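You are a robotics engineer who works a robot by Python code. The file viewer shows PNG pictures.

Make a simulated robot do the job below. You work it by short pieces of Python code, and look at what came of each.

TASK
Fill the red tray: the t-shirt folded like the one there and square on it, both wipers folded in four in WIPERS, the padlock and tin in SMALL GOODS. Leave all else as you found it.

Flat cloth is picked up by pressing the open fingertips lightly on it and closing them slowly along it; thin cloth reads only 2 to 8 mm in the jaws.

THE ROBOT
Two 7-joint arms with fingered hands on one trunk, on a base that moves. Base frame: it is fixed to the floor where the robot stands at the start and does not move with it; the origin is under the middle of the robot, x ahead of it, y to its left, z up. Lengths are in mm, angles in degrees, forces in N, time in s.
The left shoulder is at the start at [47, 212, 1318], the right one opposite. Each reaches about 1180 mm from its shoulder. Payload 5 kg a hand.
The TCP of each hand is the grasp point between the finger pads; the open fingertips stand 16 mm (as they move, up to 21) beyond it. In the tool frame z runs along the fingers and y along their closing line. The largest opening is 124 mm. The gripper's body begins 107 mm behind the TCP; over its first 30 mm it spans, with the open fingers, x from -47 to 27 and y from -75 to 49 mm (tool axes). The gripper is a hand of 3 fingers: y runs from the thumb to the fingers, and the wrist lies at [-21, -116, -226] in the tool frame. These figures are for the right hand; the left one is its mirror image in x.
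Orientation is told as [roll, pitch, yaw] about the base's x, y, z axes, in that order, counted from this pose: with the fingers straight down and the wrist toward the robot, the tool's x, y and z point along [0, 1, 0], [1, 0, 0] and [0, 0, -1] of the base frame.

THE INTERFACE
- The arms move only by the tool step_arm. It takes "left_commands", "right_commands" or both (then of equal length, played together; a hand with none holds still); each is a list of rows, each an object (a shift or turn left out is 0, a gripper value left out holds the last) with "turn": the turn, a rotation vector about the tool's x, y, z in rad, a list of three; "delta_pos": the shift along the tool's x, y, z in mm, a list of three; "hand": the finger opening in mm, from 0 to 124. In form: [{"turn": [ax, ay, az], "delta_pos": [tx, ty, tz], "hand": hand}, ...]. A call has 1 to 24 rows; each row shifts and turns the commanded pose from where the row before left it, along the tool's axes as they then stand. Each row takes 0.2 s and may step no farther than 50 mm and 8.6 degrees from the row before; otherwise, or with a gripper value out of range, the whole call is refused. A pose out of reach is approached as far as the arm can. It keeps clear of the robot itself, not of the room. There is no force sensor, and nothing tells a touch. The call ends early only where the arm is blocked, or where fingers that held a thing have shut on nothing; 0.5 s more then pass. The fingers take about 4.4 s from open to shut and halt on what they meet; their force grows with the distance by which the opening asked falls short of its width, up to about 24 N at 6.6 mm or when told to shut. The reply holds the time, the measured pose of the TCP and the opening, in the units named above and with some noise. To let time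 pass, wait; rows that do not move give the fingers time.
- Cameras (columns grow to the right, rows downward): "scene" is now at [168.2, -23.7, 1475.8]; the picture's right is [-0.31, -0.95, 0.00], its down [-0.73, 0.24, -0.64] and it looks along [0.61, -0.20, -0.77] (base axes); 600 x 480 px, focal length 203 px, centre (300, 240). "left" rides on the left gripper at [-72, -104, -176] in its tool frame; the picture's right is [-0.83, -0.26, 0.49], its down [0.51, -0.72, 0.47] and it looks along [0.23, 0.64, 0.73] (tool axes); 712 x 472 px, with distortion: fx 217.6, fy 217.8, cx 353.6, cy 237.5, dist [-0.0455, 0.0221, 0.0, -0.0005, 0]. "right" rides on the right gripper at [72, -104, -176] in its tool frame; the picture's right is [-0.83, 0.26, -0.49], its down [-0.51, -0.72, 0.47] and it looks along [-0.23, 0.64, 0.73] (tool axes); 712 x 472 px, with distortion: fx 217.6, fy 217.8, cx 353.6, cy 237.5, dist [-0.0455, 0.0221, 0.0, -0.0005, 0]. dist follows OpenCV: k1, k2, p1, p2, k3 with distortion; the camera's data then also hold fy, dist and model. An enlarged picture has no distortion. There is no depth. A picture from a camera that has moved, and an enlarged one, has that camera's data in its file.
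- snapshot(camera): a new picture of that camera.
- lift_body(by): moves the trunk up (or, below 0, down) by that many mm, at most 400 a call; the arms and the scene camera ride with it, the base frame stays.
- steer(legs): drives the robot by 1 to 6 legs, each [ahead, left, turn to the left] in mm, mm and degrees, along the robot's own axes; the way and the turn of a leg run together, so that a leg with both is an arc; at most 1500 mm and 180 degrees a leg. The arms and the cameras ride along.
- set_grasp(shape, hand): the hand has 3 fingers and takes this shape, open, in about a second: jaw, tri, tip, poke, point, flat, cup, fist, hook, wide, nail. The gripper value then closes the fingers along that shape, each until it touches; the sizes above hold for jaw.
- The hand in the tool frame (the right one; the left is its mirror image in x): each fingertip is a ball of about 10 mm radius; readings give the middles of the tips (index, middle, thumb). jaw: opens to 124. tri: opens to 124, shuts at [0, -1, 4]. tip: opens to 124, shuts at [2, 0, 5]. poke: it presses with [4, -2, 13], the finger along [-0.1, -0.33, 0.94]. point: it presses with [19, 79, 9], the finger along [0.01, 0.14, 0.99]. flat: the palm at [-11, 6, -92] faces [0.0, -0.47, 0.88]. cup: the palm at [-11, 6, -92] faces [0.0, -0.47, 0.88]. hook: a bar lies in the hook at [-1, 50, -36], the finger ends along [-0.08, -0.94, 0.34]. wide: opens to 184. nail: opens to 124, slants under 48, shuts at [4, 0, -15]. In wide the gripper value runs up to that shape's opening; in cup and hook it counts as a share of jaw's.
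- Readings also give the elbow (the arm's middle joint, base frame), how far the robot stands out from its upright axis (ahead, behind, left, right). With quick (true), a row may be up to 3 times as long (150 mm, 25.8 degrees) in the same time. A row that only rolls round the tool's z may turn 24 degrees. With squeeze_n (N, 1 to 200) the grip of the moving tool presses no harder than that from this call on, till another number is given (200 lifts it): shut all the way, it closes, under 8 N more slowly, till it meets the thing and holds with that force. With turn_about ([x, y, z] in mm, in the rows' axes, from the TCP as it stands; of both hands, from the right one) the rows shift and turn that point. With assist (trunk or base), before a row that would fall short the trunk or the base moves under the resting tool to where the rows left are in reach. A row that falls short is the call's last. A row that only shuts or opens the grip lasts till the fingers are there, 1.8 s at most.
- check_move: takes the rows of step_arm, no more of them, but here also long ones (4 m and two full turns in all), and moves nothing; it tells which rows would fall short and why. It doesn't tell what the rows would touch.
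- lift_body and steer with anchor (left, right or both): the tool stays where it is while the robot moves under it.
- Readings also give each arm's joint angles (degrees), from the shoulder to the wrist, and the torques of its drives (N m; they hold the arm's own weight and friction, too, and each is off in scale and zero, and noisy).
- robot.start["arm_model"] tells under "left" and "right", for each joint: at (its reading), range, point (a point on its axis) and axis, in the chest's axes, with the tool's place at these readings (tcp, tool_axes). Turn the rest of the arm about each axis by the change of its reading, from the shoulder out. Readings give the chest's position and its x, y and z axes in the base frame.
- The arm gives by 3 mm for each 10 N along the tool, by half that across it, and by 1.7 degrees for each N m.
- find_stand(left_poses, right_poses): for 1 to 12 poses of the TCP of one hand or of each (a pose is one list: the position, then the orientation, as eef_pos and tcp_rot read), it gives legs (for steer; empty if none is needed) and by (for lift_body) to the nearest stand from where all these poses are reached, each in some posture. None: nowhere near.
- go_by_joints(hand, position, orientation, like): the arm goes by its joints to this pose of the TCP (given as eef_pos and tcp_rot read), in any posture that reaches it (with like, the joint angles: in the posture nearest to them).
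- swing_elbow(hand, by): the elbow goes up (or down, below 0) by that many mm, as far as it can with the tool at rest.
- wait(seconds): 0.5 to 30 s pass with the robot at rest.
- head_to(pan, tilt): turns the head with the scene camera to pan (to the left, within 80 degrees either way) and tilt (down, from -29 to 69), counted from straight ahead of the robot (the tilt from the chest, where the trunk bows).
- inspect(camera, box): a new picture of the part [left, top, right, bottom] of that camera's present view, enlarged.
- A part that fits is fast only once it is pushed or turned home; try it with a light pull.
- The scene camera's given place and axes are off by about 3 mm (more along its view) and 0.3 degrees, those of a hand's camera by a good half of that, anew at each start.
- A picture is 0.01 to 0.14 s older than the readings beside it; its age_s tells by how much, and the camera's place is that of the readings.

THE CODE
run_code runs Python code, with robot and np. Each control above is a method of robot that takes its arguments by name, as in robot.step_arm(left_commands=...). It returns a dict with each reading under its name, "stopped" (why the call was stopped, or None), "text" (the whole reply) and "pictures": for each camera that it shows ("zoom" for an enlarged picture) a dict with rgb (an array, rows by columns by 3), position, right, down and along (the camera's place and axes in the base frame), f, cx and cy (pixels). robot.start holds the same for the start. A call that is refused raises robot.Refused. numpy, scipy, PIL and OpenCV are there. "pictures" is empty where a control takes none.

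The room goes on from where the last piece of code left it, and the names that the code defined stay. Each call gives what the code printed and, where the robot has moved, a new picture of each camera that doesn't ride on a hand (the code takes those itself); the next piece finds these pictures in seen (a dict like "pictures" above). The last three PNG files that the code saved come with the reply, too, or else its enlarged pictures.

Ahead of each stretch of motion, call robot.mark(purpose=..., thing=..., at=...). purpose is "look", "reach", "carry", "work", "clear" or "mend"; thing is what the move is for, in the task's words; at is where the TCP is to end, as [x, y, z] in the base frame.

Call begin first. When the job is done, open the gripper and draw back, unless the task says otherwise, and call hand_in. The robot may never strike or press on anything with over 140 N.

Request:
begin()

```text
The code runs in /workdir/runs/start0.
time: 0.0
left_eef_pos: [841.4, 43.1, 1011.4]
left_tcp_rot: [0.3, 0.2, 0.0]
left_grip_width: 123.6
left_shape: jaw
left_fingertips: [[-8.4, 70.9, 3.7], [15.3, 70.5, 5.2], [0.3, -72.1, 2.4]]
left_joint angles: [66.6, 12.5, -33.8, 90.2, 16.3, -92.7, 32.8]
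left_joint torques: [47.62, -4.44, 12.3, 16.82, -0.28, 0.65, 0.57]
left_elbow: [416.0, 296.1, 1024.0]
right_eef_pos: [441.7, -406.1, 931.5]
right_tcp_rot: [0.1, -0.4, 0.3]
right_grip_width: 123.6
right_shape: jaw
right_fingertips: [[7.8, 70.8, 4.5], [-16.1, 72.2, 5.1], [0.1, -72.3, 1.8]]
right_joint angles: [0.1, 30.7, 25.9, 139.5, 38.6, -87.6, 8.1]
right_joint torques: [7.71, 26.66, 10.21, 15.92, 0.0, 1.55, 0.04]
right_elbow: [-52.1, -470.1, 926.2]
trunk travel left (down, up): [-505.0, 59.0]
robot x, y, heading: [0.6, 0.7, 0.2]
stands out: [940.0, 260.0, 380.0, 560.0]
chest position: [28.0, -0.0, 1324.9]
chest axes: [[0.9466, 0.0, -0.3225], [0.0, 1.0, 0.0], [0.3225, 0.0, 0.9466]]
head pan, tilt: [-17.9, 50.1]
at 0 s; pictures: scene
```

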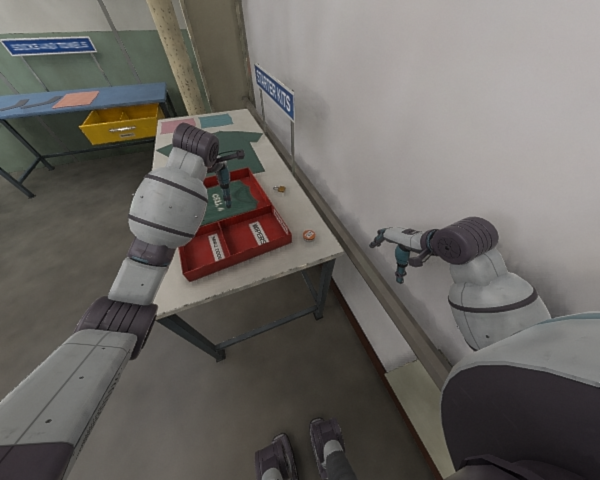

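```python
print(robot.start.keys())
print(robot.start["arm_model"])
from PIL import Image
r=robot.inspect(camera="scene", box=[140,90,350,300])
print(r["text"])
print({k:v for k,v in r["pictures"]["zoom"].items() if k!='rgb'}, r["pictures"]["zoom"]["rgb"].shape)
Image.fromarray(r["pictures"]["zoom"]["rgb"]).save("z.png")
for c in ["left","right"]:
    r=robot.snapshot(camera=c)
    print({k:v for k,v in r["pictures"][c].items() if k!='rgb'})
    Image.fromarray(r["pictures"][c]["rgb"]).save(c+".png")
```

```text
dict_keys(['stopped', 'text', 'time', 'left_eef_pos', 'left_tcp_rot', 'left_grip_width', 'left_shape', 'left_fingertips', 'left_joint angles', 'left_joint torques', 'left_elbow', 'right_eef_pos', 'right_tcp_rot', 'right_grip_width', 'right_shape', 'right_fingertips', 'right_joint angles', 'right_joint torques', 'right_elbow', 'trunk travel left (down, up)', 'robot x, y, heading', 'stands out', 'chest position', 'chest axes', 'head pan, tilt', 'pictures', 'arm_model'])
{'left': {'at': [66.59, 12.5, -33.79, 90.23, 16.26, -92.68, 32.76], 'range': [[-66.0, 170.0], [-23.0, 147.0], [-147.0, 147.0], [2.0, 144.0], [-164.0, 164.0], [-115.0, 115.0], [-172.0, 172.0]], 'point': [[20.0, 127.9, 0.0], [20.0, 211.7, 0.0], [148.6, 242.8, -55.7], [464.4, 295.7, -159.9], [558.4, 226.6, -72.5], [689.6, 63.3, 142.7], [735.0, 63.5, 111.6]], 'axis': [[0.0, -1.0, 0.0], [0.3973, 0.0, 0.9177], [-0.896, -0.2164, 0.3879], [-0.0559, -0.8114, -0.5819], [-0.437, 0.5439, -0.7164], [-0.305, -0.8389, -0.4508], [-0.8248, -0.0039, 0.5654]], 'slides': [False, False, False, False, False, False, False], 'tcp': [871.3, 43.1, -34.3], 'tool_axes': [[-0.0011, 1.0, 0.0054], [0.9479, -0.0007, 0.3185], [0.3185, 0.0055, -0.9479]]}, 'right': {'at': [0.06, 30.75, 25.94, 139.45, 38.58, -87.6, 8.08], 'range': [[-66.0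, 170.0], [-23.0, 147.0], [-147.0, 147.0], [2.0, 144.0], [-164.0, 164.0], [-115.0, 115.0], [-172.0, 172.0]], 'point': [[20.0, -128.0, 0.0], [20.0, -211.7, 0.0], [20.1, -285.1, -123.4], [52.7, -469.8, -403.1], [159.7, -471.7, -304.1], [335.0, -428.4, -64.2], [380.7, -428.1, -94.7]], 'axis': [[0.0, -1.0, 0.0], [-1.0, 0.0, -0.001], [0.0009, -0.5112, -0.8594], [-0.4379, -0.7728, 0.4593], [0.5837, 0.1441, 0.799], [0.084, -0.9896, 0.1171], [0.8313, 0.0048, -0.5558]], 'slides': [False, False, False, False, False, False, False], 'tcp': [518.5, -406.0, -238.9], 'tool_axes': [[-0.0059, 1.0, -0.0002], [0.9441, 0.0056, 0.3295], [0.3295, 0.0018, -0.9442]]}}
2.29 times; it has an f, cx and cy of its own
{'position': array([ 168.2,  -23.7, 1475.8]), 'right': array([-0.3077, -0.9515,  0.    ]), 'down': array([-0.7302,  0.2361, -0.6412]), 'along': array([ 0.6101, -0.1973, -0.7674]), 'f': 463.4, 'cx': 425.7, 'cy': 342.9, 'age_s': 0.133} (480, 600, 3)
{'position': array([ 737.6,  -30.2, 1187.3]), 'right': array([-0.2653, -0.8273, -0.4951]), 'down': array([-0.7238,  0.5102, -0.4646]), 'along': array([ 0.6369,  0.2351, -0.7342]), 'f': 217.6, 'cx': 353.6, 'cy': 237.5, 'fy': 217.8, 'dist': array([-0.0455,  0.0221,  0.    , -0.0005,  0.    ]), 'model': 'radial', 'age_s': 0.112}
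{'position': array([ 335.7, -334.5, 1107.6]), 'right': array([ 0.2633, -0.8295,  0.4925]), 'down': array([-0.7159, -0.5102, -0.4766]), 'along': array([ 0.6466, -0.2271, -0.7282]), 'f': 217.6, 'cx': 353.6, 'cy': 237.5, 'fy': 217.8, 'dist': array([-0.0455,  0.0221,  0.    , -0.0005,  0.    ]), 'model': 'radial', 'age_s': 0.13}
at 0 s; pictures: z.png, left.png, right.png
```

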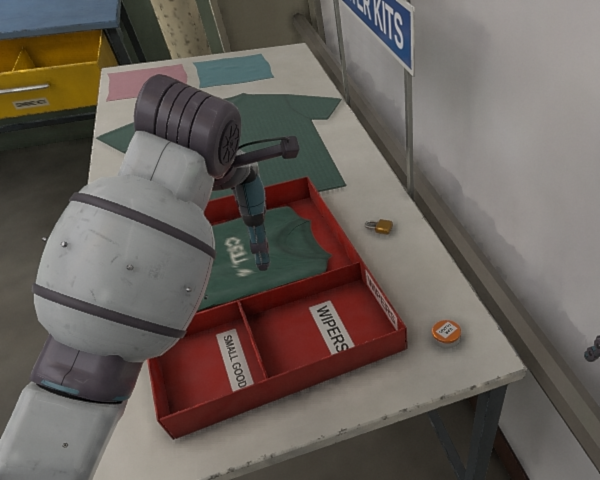

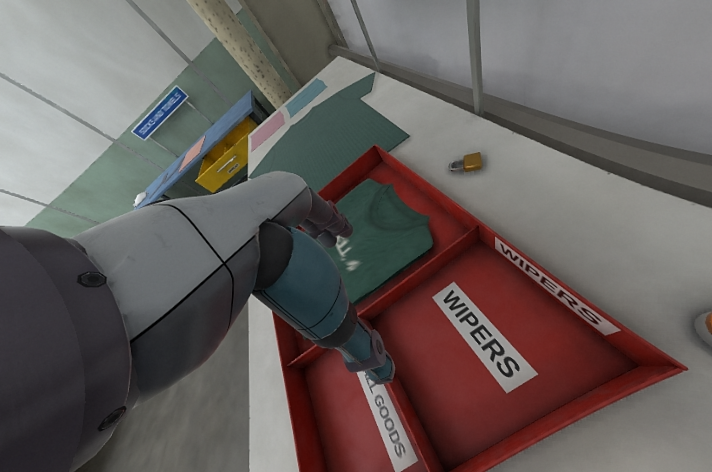

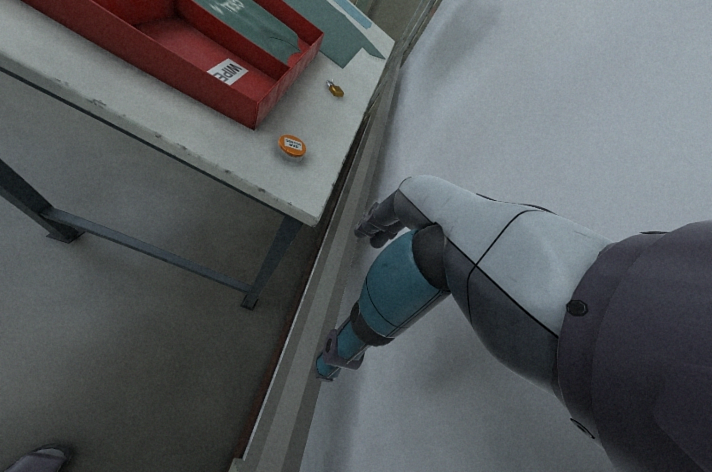

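```python
import cv2
from scipy.spatial.transform import Rotation as Rot
np.set_printoptions(precision=1, suppress=True, linewidth=150)
def ray(p,u,v):
    if 'dist' in p and p.get('dist') is not None:
        K=np.array([[p['f'],0,p['cx']],[0,p.get('fy',p['f']),p['cy']],[0,0,1.]])
        xy=cv2.undistortPointsIter(np.array([[[u,v]]],float),K,np.array(p['dist'],float),None,None,(3,100,1e-9))[0,0]
    else:
        xy=[(u-p['cx'])/p['f'],(v-p['cy'])/p['f']]
    d=np.array(p['right'])*xy[0]+np.array(p['down'])*xy[1]+np.array(p['along'])
    return np.array(p['position'],float),d/np.linalg.norm(d)
def onz(p,u,v,z):
    o,d=ray(p,u,v); return o+d*(z-o[2])/d[2]
def tri(*obs):
    A=np.zeros((3,3));b=np.zeros(3);rs=[]
    for p,u,v in obs:
        o,d=ray(p,u,v);M=np.eye(3)-np.outer(d,d);A+=M;b+=M@o;rs.append((o,M))
    X=np.linalg.solve(A,b)
    return X,[round(float(np.linalg.norm(M@(X-o))),1) for o,M in rs]
def proj(p,X):
    X=np.atleast_2d(np.array(X,float))-np.array(p['position'])
    c=np.stack([X@np.array(p['right']),X@np.array(p['down']),X@np.array(p['along'])],1)
    x=c[:,0]/c[:,2];y=c[:,1]/c[:,2]
    if 'dist' in p and p.get('dist') is not None:
        k1,k2,p1,p2,k3=p['dist'];r2=x*x+y*y;s=1+k1*r2+k2*r2**2+k3*r2**3
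        x,y=x*s+2*p1*x*y+p2*(r2+2*x*x),y*s+p1*(r2+2*y*y)+2*p2*x*y
    return np.stack([x*p['f']+p['cx'],y*p.get('fy',p['f'])+p['cy']],1)
def snap(c,name=None):
    p=robot.snapshot(camera=c)["pictures"][c]
    if name: Image.fromarray(p['rgb']).save(name+".png")
    return p
def zoom(c,box,name=None):
    p=robot.inspect(camera=c,box=[int(b) for b in box])["pictures"]["zoom"]
    if name: Image.fromarray(p['rgb']).save(name+".png")
    return p
S0=snap("scene");L0=snap("left");R0=snap("right");Z0=zoom("scene",[140,90,350,300])
print("padlock",tri((Z0,385,226),(L0,473,161),(R0,338,92)))
print("tin",tri((Z0,446,329),(R0,292,145)))
print("tray corner NR top",tri((Z0,407,328),(L0,688,369),(R0,258,99)))
print("tray corner FR top",tri((Z0,307,177),(L0,376,145),(R0,324,32)))
print("table NR",tri((Z0,525,371),(R0,317,222)))
print("table FR",tri((Z0,304,43),(L0,338,56)))
zl=zoom("left",[240,40,500,240],"zl")
zs=zoom("scene",[150,100,290,190],"zs")
zr=zoom("right",[170,0,410,180],"zr")
```

```text
padlock (array([1069.4, -213.7,  813.9]), [2.1, 2.5, 4.1])
tin (array([ 705.5, -237.6,  827. ]), [0.8, 0.8])
tray corner NR top (array([ 701.6, -159.2,  867.1]), [5.3, 2.1, 4.1])
tray corner FR top (array([1235.2,  -68.3,  872.5]), [1.9, 2.4, 3.8])
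table NR (array([ 595.3, -353.6,  793.4]), [3.7, 3.7])
table FR (array([2524.1, -226. ,  762.4]), [0.6, 0.6])
at 0 s; pictures: zl.png, zs.png, zr.png
```

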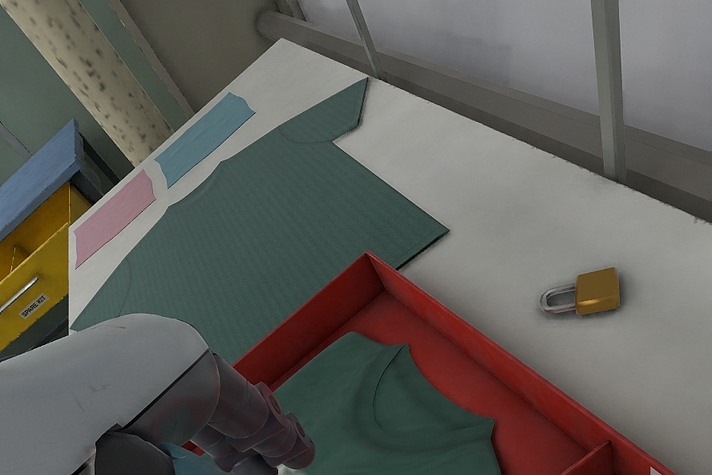

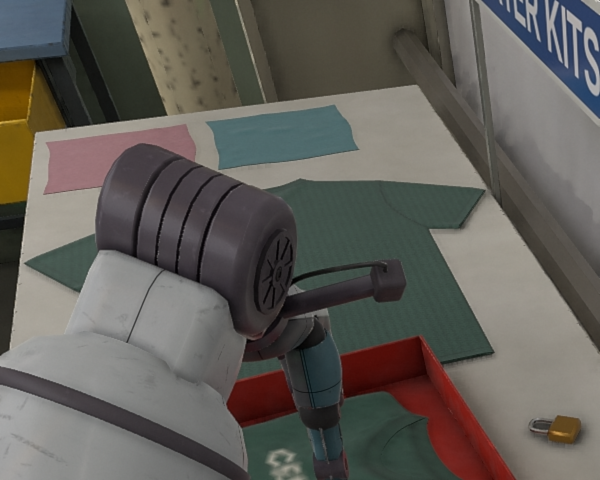

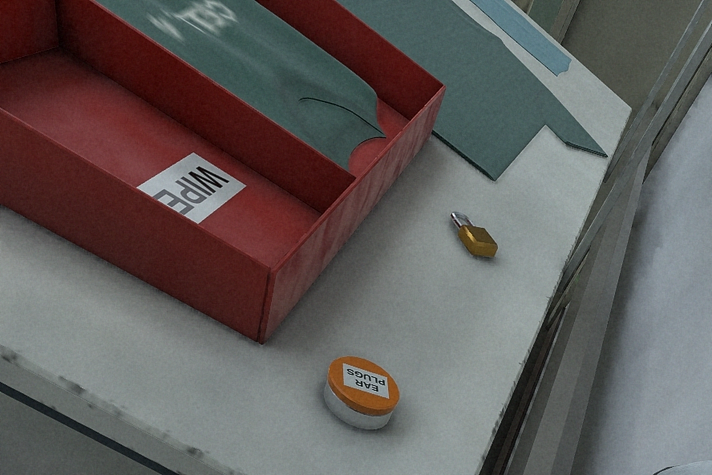

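```python
print("hem R",tri((zl,449,231),(zs,494,352),(zr,496,180)))
print("armpit R",tri((zl,332,140),(zs,429,229),(zr,547,125)))
print("sleeve R top",tri((zl,368,77),(zs,486,189),(zr,607,156)))
print("table FR",tri((zl,281,39),(zs,417,85),(zr,632,107)))
print("padlock body",tri((zl,597,289),(zs,567,426),(zr,478,238)))
print("tray FR top",tri((zl,366,252),(zs,420,336),(zr,446,88)))
for z in (800,):
  for n,p,u,v in [("tabFL",zs,35,132),("tabFR",zs,417,85),("tabL",zs,12,345),("tabNR",Z0,525,371),("tabN",Z0,200,480),("tabNL",S0,155,318),("slvL",zs,25,263),("neckR",zs,301,179),("pink1",zs,48,141),("pink2",zs,44,194),("pink3",zs,188,125),("pink4",zs,195,157),("blue1",zs,207,122),("blue2",zs,219,168),("blue3",zs,335,105),("blue4",zs,358,149),("trayNLb",Z0,174,438),("trayNRb",Z0,406,348),("trayNRb",zr,262,343)]:
    print(n,onz(p,u,v,z))
zs2=zoom("scene",[0,60,200,220],"zs2")
zs3=zoom("scene",[200,360,400,480],"zs3")
```

```text
hem R (array([1269.4, -162.5,  812.8]), [4.0, 1.4, 5.3])
armpit R (array([1665.9, -135.1,  814. ]), [4.2, 1.0, 5.1])
sleeve R top (array([1775.3, -250.5,  817.3]), [6.8, 3.2, 4.0])
table FR (array([2328.5, -211.7,  818.1]), [12.4, 3.8, 8.9])
padlock body (array([1063.7, -210.3,  819.7]), [3.2, 3.1, 2.0])
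tray FR top (array([1249.4,  -67.5,  865.4]), [2.3, 1.4, 3.7])
tabFL [2364.2  549.6  800. ]
tabFR [2396.6 -220.5  800. ]
tabL [1518.   487.2  800. ]
tabNR [ 587.2 -348.   800. ]
tabN [552.3 213.5 800. ]
tabNL [534.2 358.9 800. ]
slvL [1776.6  500.   800. ]
neckR [1969.5   56.3  800. ]
pink1 [2306.3  519.7  800. ]
pink2 [2045.8  499.9  800. ]
pink3 [2308.4  257.6  800. ]
pink4 [2134.9  242.9  800. ]
blue1 [2313.4  220.7  800. ]
blue2 [2067.4  199.6  800. ]
blue3 [2329.6  -37.3  800. ]
blue4 [2077.7  -58.6  800. ]
trayNLb [639.8 252.9 800. ]
trayNRb [ 705.  -158.3  800. ]
trayNRb [ 713.3 -156.9  800. ]
at 0 s; pictures: zs2.png, zs3.png
```

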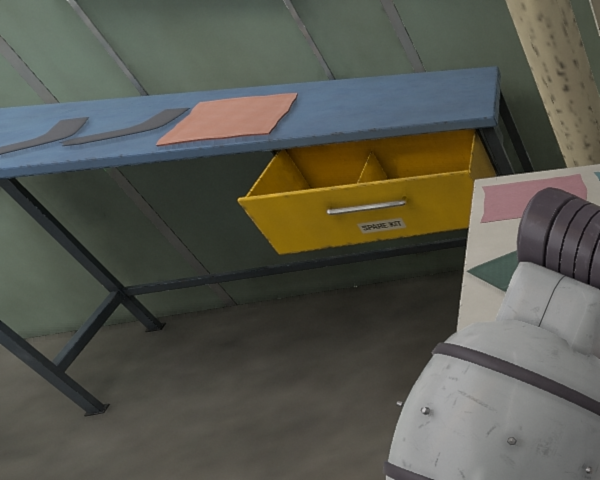

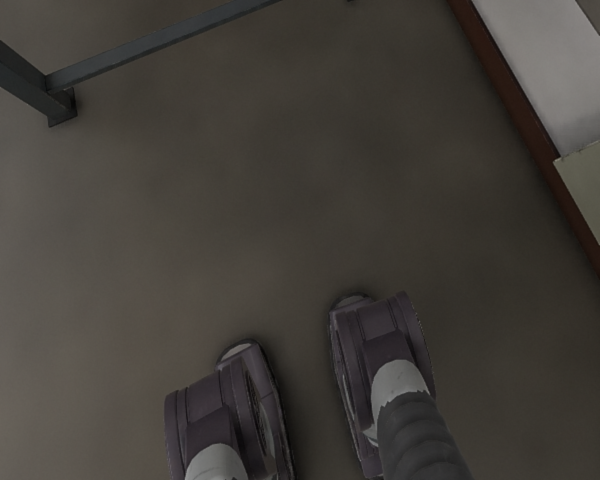

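```python
z1=zoom("left",[300,150,470,300],"z1")
z2=zoom("scene",[190,165,270,235],"z2")
z3=zoom("right",[180,0,330,100],"z3")
```

```text
at 0 s; pictures: z1.png, z2.png, z3.png
```

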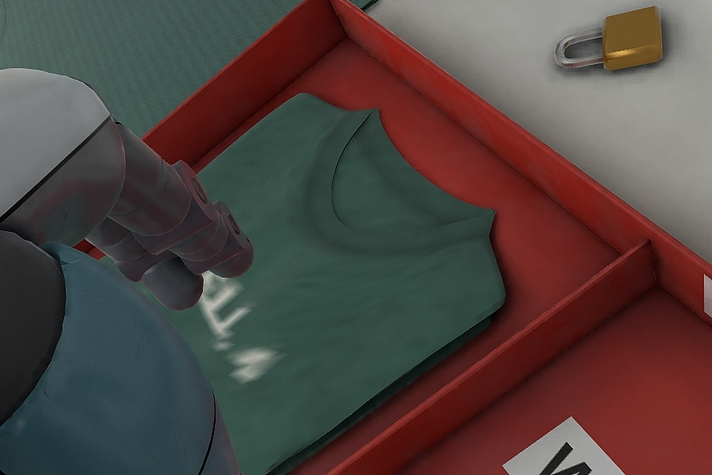

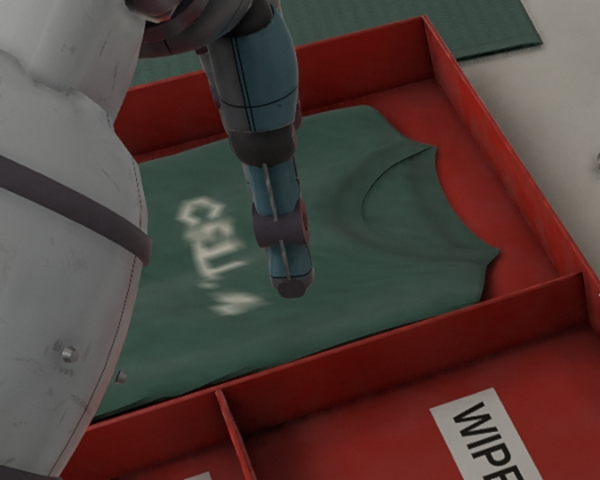

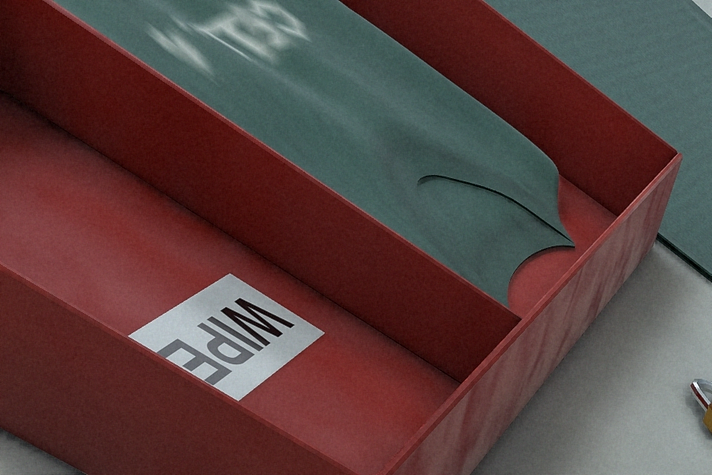

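```python
print("skirting",onz(S0,380,372,0),onz(S0,345,305,0),"rail", tri((Z0,298,22),(L0,333,49)))
RB=np.array([[0,1,0],[1,0,0],[0,0,-1.]]).T
def Rrpy(rpy): return Rot.from_euler('xyz',rpy,degrees=True).as_matrix()@RB
def rpyR(R): return Rot.from_matrix(R@RB.T).as_euler('xyz',degrees=True)
last=robot.start
CMD={}
def sync(h=None,r=None):
    r=r or last
    for k in ([h] if h else ['left','right']):
        CMD[k]=(np.array(r[k+'_eef_pos'],float),Rrpy(r[k+'_tcp_rot']))
sync()
def show(r=None):
    r=r or last
    print("t",r['time'],"stopped:",r['stopped'],"base",r['robot x, y, heading'],"chest",r['chest position'])
    for h in ('left','right'):
        print(" ",h,r[h+'_eef_pos'],r[h+'_tcp_rot'],"w",r[h+'_grip_width'],"elb",r[h+'_elbow'],"q",r[h+'_joint angles'])
def torows(start,poses):
    p,R=start;rows=[]
    for q in poses:
        p2,R2=np.array(q[0],float),q[1]
        row={"delta_pos":[float(x) for x in R.T@(p2-p)],"turn":[float(x) for x in Rot.from_matrix(R.T@R2).as_rotvec()]}
        if len(q)>2 and q[2] is not None: row["hand"]=float(q[2])
        rows.append(row);p,R=p2,R2
    return rows
def slerp(Ra,Rb,t): return Ra@Rot.from_rotvec(Rot.from_matrix(Ra.T@Rb).as_rotvec()*t).as_matrix()
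def ang(Ra,Rb): return np.degrees(Rot.from_matrix(Ra.T@Rb).magnitude())
def line(a,b,n,g=None):
    return [(a[0]+(np.array(b[0],float)-a[0])*t,slerp(a[1],b[1],t),g) for t in np.arange(1,n+1)/n]
def nsteps(a,b,mm=45,dg=8): return int(max(1,np.ceil(np.linalg.norm(np.array(b[0])-a[0])/mm),np.ceil(ang(a[1],b[1])/dg)))
def play(L=None,R=None,check=False,**kw):
    global last
    n=max(len(L or []),len(R or []))
    T={h:list(v)+[(v[-1][0],v[-1][1],None)]*(n-len(v)) for h,v in (('left',L),('right',R)) if v}
    if check:
        out=[]
        r=robot.check_move(**{h+"_commands":torows(CMD[h],v[:24]) for h,v in T.items()});print(r['text']);return r
    for i in range(0,n,24):
        a={h+"_commands":torows(CMD[h],v[i:i+24]) for h,v in T.items()}
        last=robot.step_arm(**a,**kw)
        if last['stopped']:
            print("STOPPED",last['text']);sync();return last
        for h,v in T.items(): CMD[h]=(np.array(v[i:i+24][-1][0],float),v[i:i+24][-1][1])
    return last
gl=(np.array([400,390,1030.]),Rrpy([0,0,0]));gr=(np.array([400,-390,1030.]),Rrpy([0,0,0]))
n=nsteps(CMD['left'],gl)
play(line(CMD['left'],gl,n),line(CMD['right'],gr,n),check=True)
```

```text
skirting [ 184.6 -545.6    0. ] [ 634.8 -528.5    0. ] rail (array([2983.4, -260.3,  715.1]), [5.8, 5.8])
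left hand would fall short: row 11, 12, 13 (row 11: joint 4 at its end (1 is at the shoulder); short by 21.0 mm and 0.0 degrees; the last pose is in reach with the trunk moved by 50.0 mm; with assist the robot looks for a place from which the rows are in reach)
right hand would fall short: row 7, 8, 9, 10, 11, 12, 13 (row 7: joint 4 at its end (1 is at the shoulder); short by 10.0 mm and 0.0 degrees; the last pose is in reach with the trunk moved by 50.0 mm; with assist the robot looks for a place from which the rows are in reach)
left fingertips at the last pose, as now bent (base frame): [[471.0, 381.0, 1026.0], [471.0, 406.0, 1025.0], [328.0, 390.0, 1028.0]]
right fingertips at the last pose, as now bent (base frame): [[471.0, -381.0, 1026.0], [472.0, -406.0, 1025.0], [328.0, -390.0, 1028.0]]
at 0 s; pictures: scene
```

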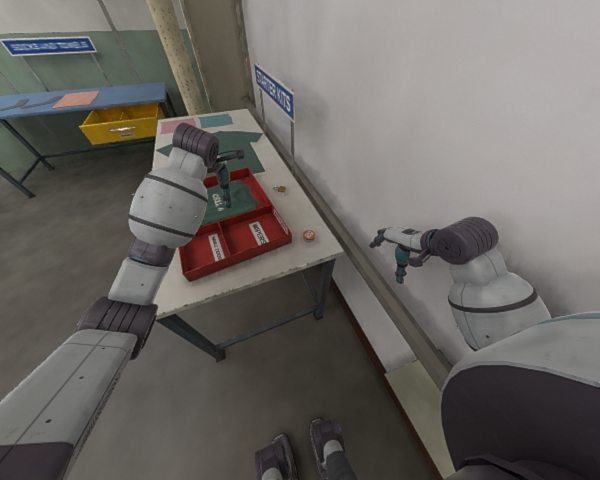

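```python
gl=(np.array([470,420,1000.]),Rrpy([0,0,0]))
n=nsteps(CMD['left'],gl)
r=robot.check_move(left_commands=torows(CMD['left'],line(CMD['left'],gl,n)));print(r['text'])
if 'fall short' not in r['text']:
    robot.mark(purpose="reach",thing="t-shirt",at=[470,420,1000])
    play(line(CMD['left'],gl,n));show()
    S1=snap("scene"); Z1=zoom("scene",[160,150,320,290],"z1"); Z1b=zoom("scene",[145,100,295,200],"z2")
    last=robot.head_to(pan=35,tilt=48)
```

```text
every row is in reach
left fingertips at the last pose, as now bent (base frame): [[542.0, 411.0, 996.0], [542.0, 436.0, 995.0], [399.0, 420.0, 998.0]]
t 3.0 stopped: None base [0.7, 0.7, 0.2] chest [28.6, -0.4, 1325.4]
  left [471.3, 420.2, 1000.6] [0.3, 0.1, -0.1] w 123.6 elb [-5.2, 569.0, 1004.1] q [3.5, 46.5, 25.2, 138.4, 47.5, -88.2, 20.2]
  right [442.4, -406.3, 931.1] [0.1, -0.4, 0.3] w 123.6 elb [-52.9, -469.1, 927.0] q [0.0, 30.7, 25.9, 139.4, 38.5, -87.5, 8.0]
at 5 s; pictures: scene, z1.png, z2.png
```

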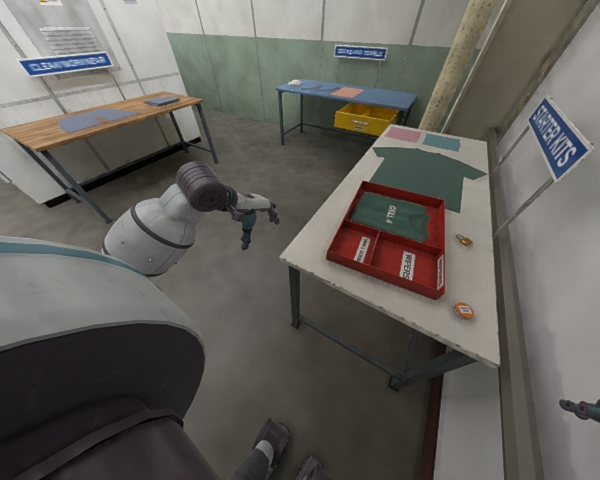

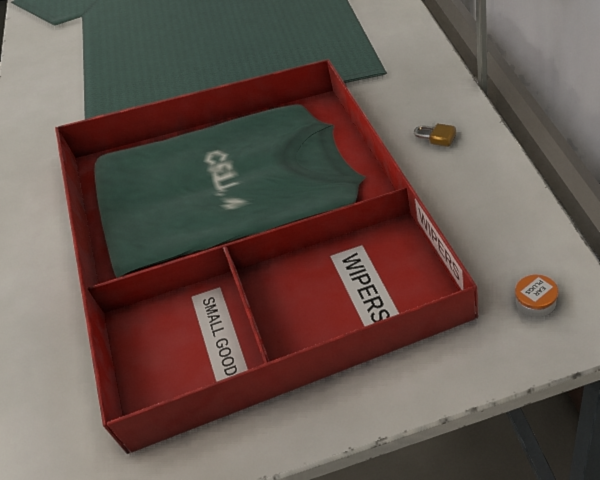

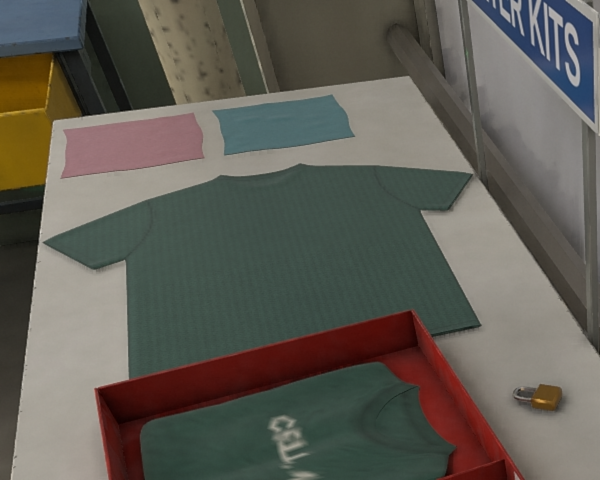

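```python
S2=snap("scene")
for n,u,v in [("woodleg1",110,221),("woodleg2",216,162),("blueleg",282,146),("tabNLleg",295,326),("whitebox",40,205)]: print(n,onz(S2,u,v,0))
print("drawer",onz(S2,336,111,700))
ZT=810
for n,u,v in [("tabNL",280,257),("tabNR",499,364),("tabFR",487,141)]: print(n,onz(S2,u,v,ZT))
for n,u,v in [("tabFL",53,120),("tabFR",409,76),("tabL",12,478),("slvLtip",43,242),("slvLlow",95,269),("pitL",126,260),("sideL",129,380),("shL",150,200),("neckL",220,176),("neckR",301,164),("shR",376,166),("slvRtip",473,174),("slvRlow",451,209),("pitR",420,210),("hemR",481,325)]: print(n,onz(Z1b,u,v,ZT+3))
for n,u,v in [("FL",56,128),("FR",328,61),("NR",477,287),("NL",104,424),("divL",88,287),("divR",408,188),("d2F",224,246),("d2N",269,362)]: print("tray",n,onz(Z1,u,v,868))
for n,u,v in [("a",97,157),("b",297,104),("c",357,200),("d",116,275),("n1",332,125),("n2",365,178)]: print("sample",n,onz(Z1,u,v,835))
```

```text
woodleg1 [ 306.7 2630.6    0. ]
woodleg2 [1814.9 2737.9    0. ]
blueleg [2815.5 2270.3    0. ]
tabNLleg [554.8 364.8   0. ]
whitebox [ -33.1 3592.8    0. ]
drawer [2695.1 1287.5  700. ]
tabNL [527.3 403.  810. ]
tabNR [ 587.  -351.3  810. ]
tabFR [2360.5 -219.8  810. ]
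tabFL [2313.4  535.9  813. ]
tabFR [2345.  -215.7  813. ]
tabL [1107.3  450.7  813. ]
slvLtip [1742.4  489.3  813. ]
slvLlow [1618.5  398.1  813. ]
pitL [1634.2  352.3  813. ]
sideL [1278.6  327.4  813. ]
shL [1853.8  324.8  813. ]
neckL [1920.   203.6  813. ]
neckR [1928.    54.4  813. ]
shR [1874.2  -82.3  813. ]
slvRtip [1781.6 -252.8  813. ]
slvRlow [1651. -187.  813.]
pitR [1664.1 -133.9  813. ]
hemR [1264.8 -161.6  813. ]
tray FL [1178.6  337.   868. ]
tray FR [1237.7  -67.   868. ]
tray NR [ 693.3 -158.4  868. ]
tray NL [632.3 248.7 868. ]
tray divL [833.4 274.7 868. ]
tray divR [ 890.8 -120.7  868. ]
tray d2F [854.1 119.2 868. ]
tray d2N [658.9  83.9 868. ]
sample a [1138.5  293.2  835. ]
sample b [1183.8   -3.   835. ]
sample c [927.  -53.3 835. ]
sample d [880.2 258.7 835. ]
sample n1 [1110.8  -47.4  835. ]
sample n2 [970.1 -72.5 835. ]
at 5 s; pictures: none, as the robot has not moved
```

```python
def arc_leg(cur,goal):
    th=np.radians((goal[2]-cur[2]+180)%360-180);h=np.radians(cur[2])
    d=np.array([[np.cos(h),np.sin(h)],[-np.sin(h),np.cos(h)]])@(np.array(goal[:2],float)-np.array(cur[:2]))
    if abs(th)<1e-6: return [float(d[0]),float(d[1]),0.]
    V=np.array([[np.sin(th),-(1-np.cos(th))],[1-np.cos(th),np.sin(th)]])/th
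    a=np.linalg.solve(V,d);return [float(a[0]),float(a[1]),float(np.degrees(th))]
print(arc_leg([150,1000,0],[1508,785,-86]))
r=robot.find_stand(left_poses=[[1770,-220,830,0,0,-86],[1750,460,830,0,0,-86]],right_poses=[[1300,-150,830,0,0,-86],[1270,320,830,0,0,-86]])
print(r['text'])
```

```text
[1254.2790946193938, 846.1347709695166, -86.0]
legs: [[1050.0, 450.0, 0.0], [0.0, 0.0, -90.0]]
by: -100.0
at 5 s; pictures: scene
```

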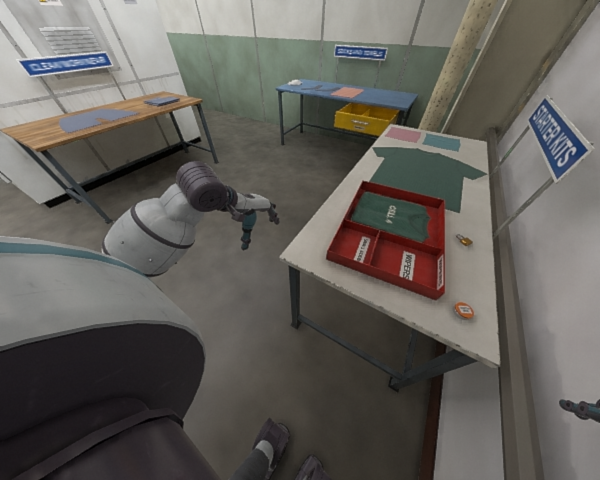

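```python
robot.mark(purpose="reach",thing="t-shirt",at=[1960,350,1000])
last=robot.head_to(pan=0,tilt=48)
cur=last['robot x, y, heading']
l1=arc_leg(cur,[200,950,cur[2]]);l2=arc_leg([200,950,cur[2]],[1508,790,-86]);print(l1,l2)
last=robot.steer(legs=[l1,l2]);show();sync();print(last['text'])
```

```text
[202.7124605754353, 948.5981806473447, 0.0] [1174.782468641112, 851.2130427783702, -86.2]
t 22.5 stopped: None base [1527.1, 794.5, -85.8] chest [1530.7, 770.7, 1325.4]
  left [1981.6, 358.4, 1001.1] [0.2, -0.1, -86.0] w 123.6 elb [2096.0, 844.1, 1003.3] q [3.4, 46.4, 25.3, 138.4, 47.6, -88.0, 20.0]
  right [1155.4, 328.6, 931.7] [0.1, -0.5, -85.6] w 123.6 elb [1056.9, 816.0, 927.1] q [0.0, 30.7, 25.9, 139.4, 38.5, -87.5, 8.0]
time: 22.5
left_eef_pos: [1981.6, 358.4, 1001.1]
left_tcp_rot: [0.2, -0.1, -86.0]
left_grip_width: 123.6
left_shape: jaw
left_fingertips: [[-8.4, 70.9, 3.7], [15.4, 71.6, 5.2], [0.3, -72.1, 2.4]]
left_joint angles: [3.4, 46.4, 25.3, 138.4, 47.6, -88.0, 20.0]
left_joint torques: [10.87, 12.51, 14.38, 11.44, -0.11, 0.87, 0.55]
left_elbow: [2096.0, 844.1, 1003.3]
right_eef_pos: [1155.4, 328.6, 931.7]
right_tcp_rot: [0.1, -0.5, -85.6]
right_grip_width: 123.6
right_shape: jaw
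right_fingertips: [[7.8, 70.8, 4.5], [-16.1, 72.2, 5.1], [0.1, -72.3, 1.8]]
right_joint angles: [0.0, 30.7, 25.9, 139.4, 38.5, -87.5, 8.0]
right_joint torques: [7.32, 25.97, 9.88, 16.68, 0.18, 1.57, 0.08]
right_elbow: [1056.9, 816.0, 927.1]
trunk travel left (down, up): [-505.0, 58.0]
robot x, y, heading: [1527.1, 794.5, -85.8]
stands out: [570.0, 260.0, 660.0, 560.0]
chest position: [1530.7, 770.7, 1325.4]
chest axes: [[0.0675, -0.9448, -0.3205], [0.9975, 0.0711, 0.0004], [0.0224, -0.3197, 0.9472]]
head pan, tilt: [0.1, 48.1]
cut short: leg 2
at 22 s; pictures: scene
```

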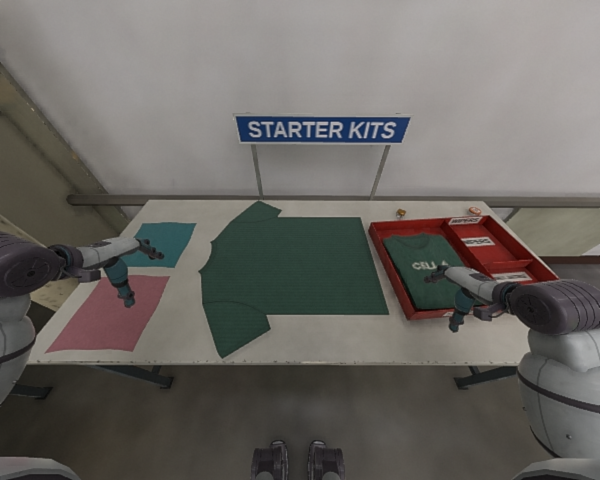

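```python
from PIL import ImageDraw
# table frame: a = to the robot's right... keep base axes, picture up = -y, picture right = -x
def topdown(ps,xr,yr,z,s=1.0,name=None,grid=50,pts=None):
    xs=np.arange(xr[1],xr[0],-1/s);ys=np.arange(yr[0],yr[1],1/s)
    X,Y=np.meshgrid(xs,ys);P=np.stack([X.ravel(),Y.ravel(),np.full(X.size,z)],1)
    out=np.zeros(X.shape+(3,),np.uint8)
    for p in ps:
        uv=proj(p,P);front=((P-p['position'])@np.array(p['along'])>0).reshape(X.shape)
        mu=uv[:,0].reshape(X.shape).astype(np.float32);mv=uv[:,1].reshape(X.shape).astype(np.float32)
        h,w=p['rgb'].shape[:2];ok=(mu>=0)&(mu<=w-1)&(mv>=0)&(mv<=h-1)&front
        im=cv2.remap(np.ascontiguousarray(p['rgb']),mu,mv,cv2.INTER_CUBIC);out[ok]=im[ok]
    if name:
        o=np.clip(255*(out/255.)**0.75*1.1,0,255).astype(np.uint8)
        I=Image.fromarray(o);d=ImageDraw.Draw(I,'RGBA')
        if grid:
            for x in range(int(np.ceil(xr[0]/grid))*grid,int(xr[1]),grid):
                u=(xr[1]-x)*s;d.line([(u,0),(u,I.size[1])],fill=(255,255,0,70 if x%100==0 else 30))
                if x%100==0 or s>1.9:d.text((u+2,2),str(x),fill=(255,255,0,255))
            for y in range(int(np.ceil(yr[0]/grid))*grid,int(yr[1]),grid):
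                v=(y-yr[0])*s;d.line([(0,v),(I.size[0],v)],fill=(255,255,0,70 if y%100==0 else 30))
                if y%100==0 or s>1.9:d.text((2,v+2),str(y),fill=(255,255,0,255))
        for q in (pts if pts is not None else []):
            u,v=(xr[1]-q[0])*s,(q[1]-yr[0])*s;d.ellipse([u-3,v-3,u+3,v+3],outline=(255,0,255,255))
        I.save(name+".png")
    return out
def tiles(xr,yr,z,w=100,h=80):
    s=snap("scene");C=proj(s,[[x,y,z] for x in xr for y in yr])
    u0,v0=np.clip(C.min(0),0,[600,480]);u1,v1=np.clip(C.max(0),0,[600,480]);ps=[s]
    for u in np.arange(u0,u1,w-4):
        for v in np.arange(v0,v1,h-4):
            uu=min(u,600-w);vv=min(v,480-h)
            ps.append(zoom("scene",[uu,vv,uu+w,vv+h]))
    return ps
T1=tiles([1150,2000],[-300,550],812)
topdown(T1,[1150,2000],[-300,550],813,1.2,"td")
A=zoom("scene",[190,190,400,370],"a")
B=zoom("scene",[360,195,520,325],"b")
```

```text
at 22 s; pictures: td.png, a.png, b.png
```

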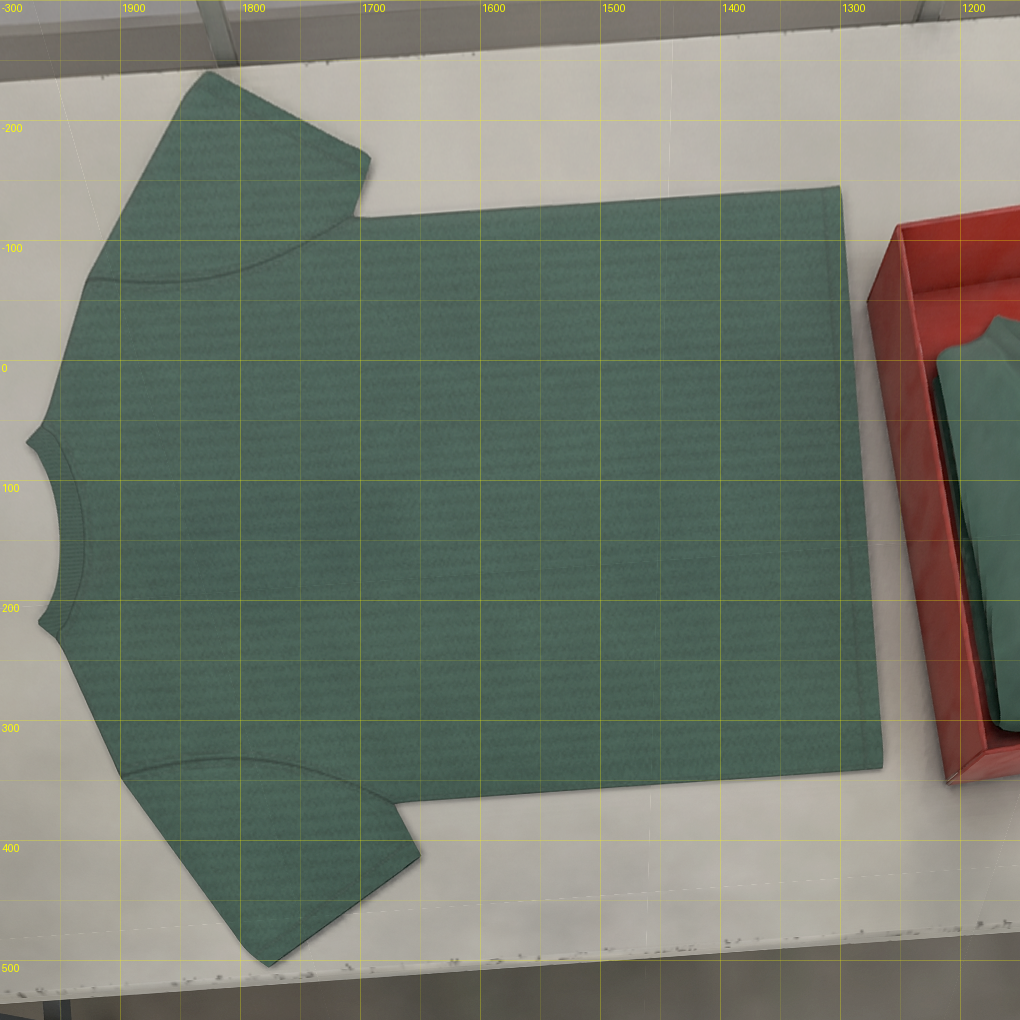

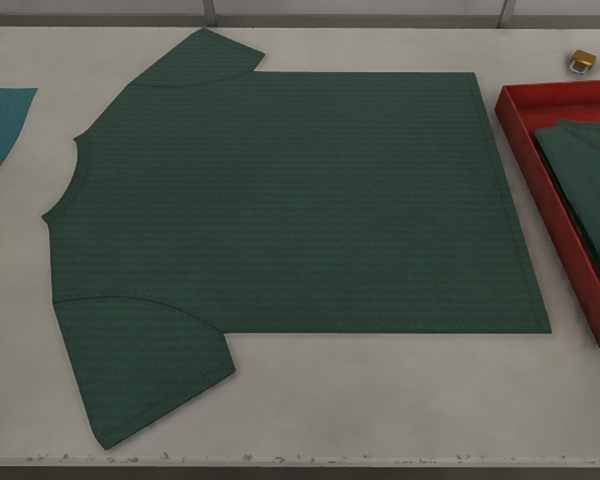

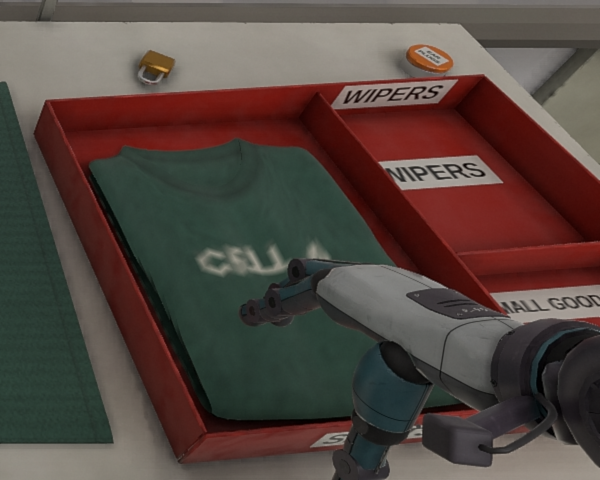

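```python
L1=snap("left","l");R1=snap("right","r")
print({k:v for k,v in L1.items() if k!='rgb'});print({k:v for k,v in R1.items() if k!='rgb'})
```

```text
{'position': array([1901.4,  457.7, 1176.5]), 'right': array([-0.8,  0.2, -0.5]), 'down': array([ 0.5,  0.8, -0.5]), 'along': array([ 0.3, -0.6, -0.7]), 'f': 217.6, 'cx': 353.6, 'cy': 237.5, 'fy': 217.8, 'dist': array([-0.,  0.,  0., -0.,  0.]), 'model': 'radial', 'age_s': 0.111}
{'position': array([1219.2,  439.3, 1107.7]), 'right': array([-0.8, -0.3,  0.5]), 'down': array([-0.6,  0.7, -0.5]), 'along': array([-0.2, -0.7, -0.7]), 'f': 217.6, 'cx': 353.6, 'cy': 237.5, 'fy': 217.8, 'dist': array([-0.,  0.,  0., -0.,  0.]), 'model': 'radial', 'age_s': 0.129}
at 22 s; pictures: l.png, r.png
```

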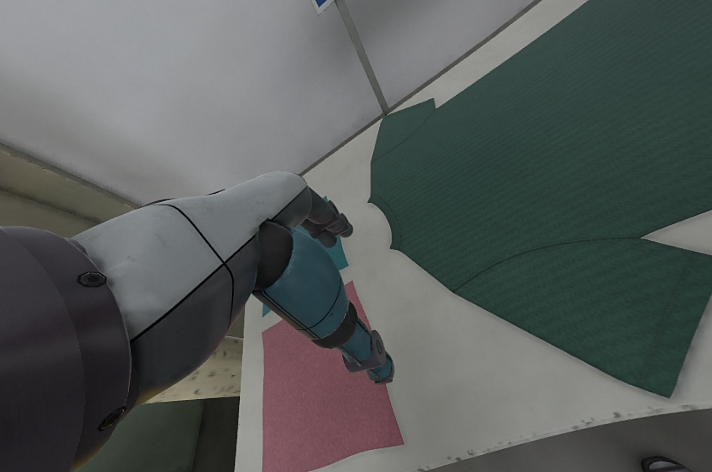

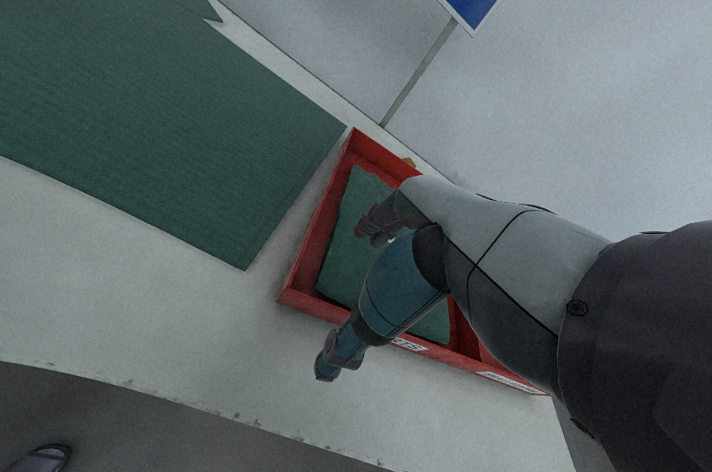

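```python
zR=zoom("right",[200,110,440,330],"zr");zL=zoom("left",[350,170,712,420],"zl")
print("hemN",tri((A,551,332),(R1,246,270)))
print("hemF",tri((A,474,72),(R1,346,126)))
print("pitF",tri((A,254,71),(R1,203,19),(L1,435,109)))
print("pitN",tri((A,223,333),(L1,641,238)))
print("tipN",tri((A,105,449),(L1,670,397)))
print("neckN",tri((A,42,216),(L1,390,248)))
print("neckF",tri((A,73,138),(L1,368,202)))
print("lowF",tri((A,265,54),(L1,434,98),(R1,222,21)))
print("tray FR top",tri((B,48,100),(R1,353,128)))
print("tray FL bot",tri((B,181,461),(R1,278,302)))
```

```text
hemN (array([1259.3,  326.5,  798.8]), [5.3, 5.3])
hemF (array([1300.1, -143.4,  817. ]), [1.9, 1.9])
pitF (array([1710.2, -135.1,  803. ]), [3.5, 5.4, 2.8])
pitN (array([1674.3,  365. ,  805.3]), [1.1, 1.1])
tipN (array([1778.1,  501.7,  808.7]), [2.2, 2.2])
neckN (array([1970.2,  215.2,  809.8]), [0.7, 0.7])
neckF (array([1979.3,   66. ,  811.6]), [0.5, 0.5])
lowF (array([1693.6, -175.1,  810.4]), [2.2, 3.3, 5.1])
tray FR top (array([1272.2,  -54.2,  867.9]), [1.9, 1.9])
tray FL bot (array([1198.7,  338.7,  792.8]), [4.5, 4.5])
at 22 s; pictures: zr.png, zl.png
```

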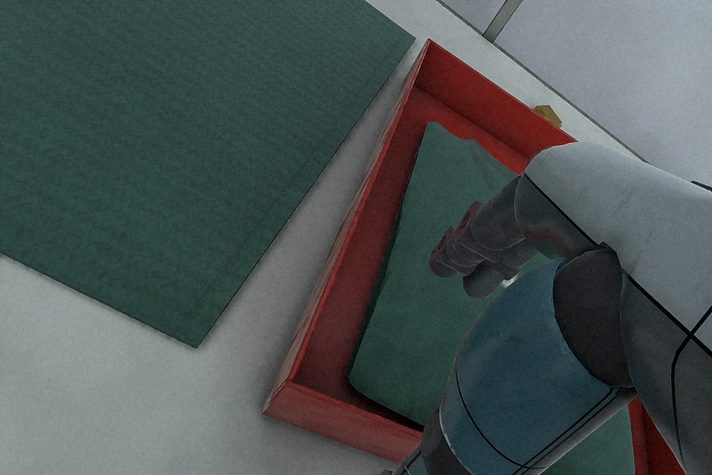

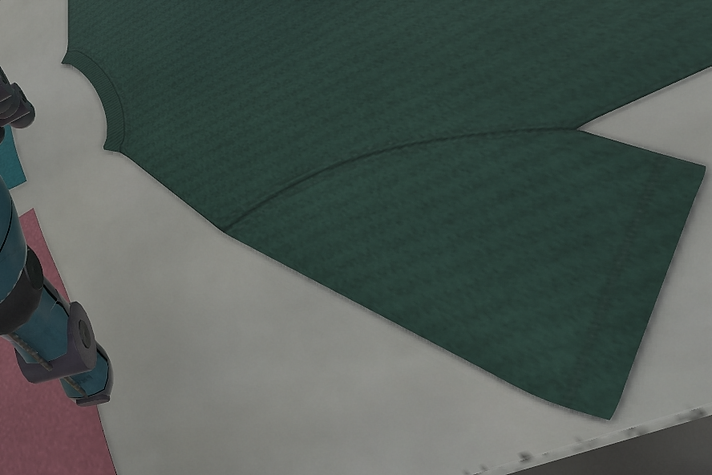

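```python
print("n1",tri((z1,377,109),(z2,436,147)))
print("n2",tri((z1,496,210),(z2,500,252),(z3,575,245)))
print("corner",tri((z1,303,93),(z2,367,105)))
print("corner now",tri((B,90,163),(zR,429,121)))
topdown([S1,Z1],[580,1300],[-300,400],830,1.4,"td0")
T2=tiles([850,1300],[-150,400],830)
topdown(T2,[850,1300],[-150,400],830,1.8,"td1")
zz=zoom("scene",[375,228,435,320],"zz")
```

```text
n1 (array([1147.9,  -51. ,  809.5]), [0.3, 0.3])
n2 (array([980.9, -83.8, 851.9]), [11.7, 22.0, 31.7])
corner (array([1192. ,   -7.3,  829.1]), [1.3, 1.3])
corner now (array([1223.9,   10.2,  831.8]), [3.1, 3.1])
at 22 s; pictures: td0.png, td1.png, zz.png
```

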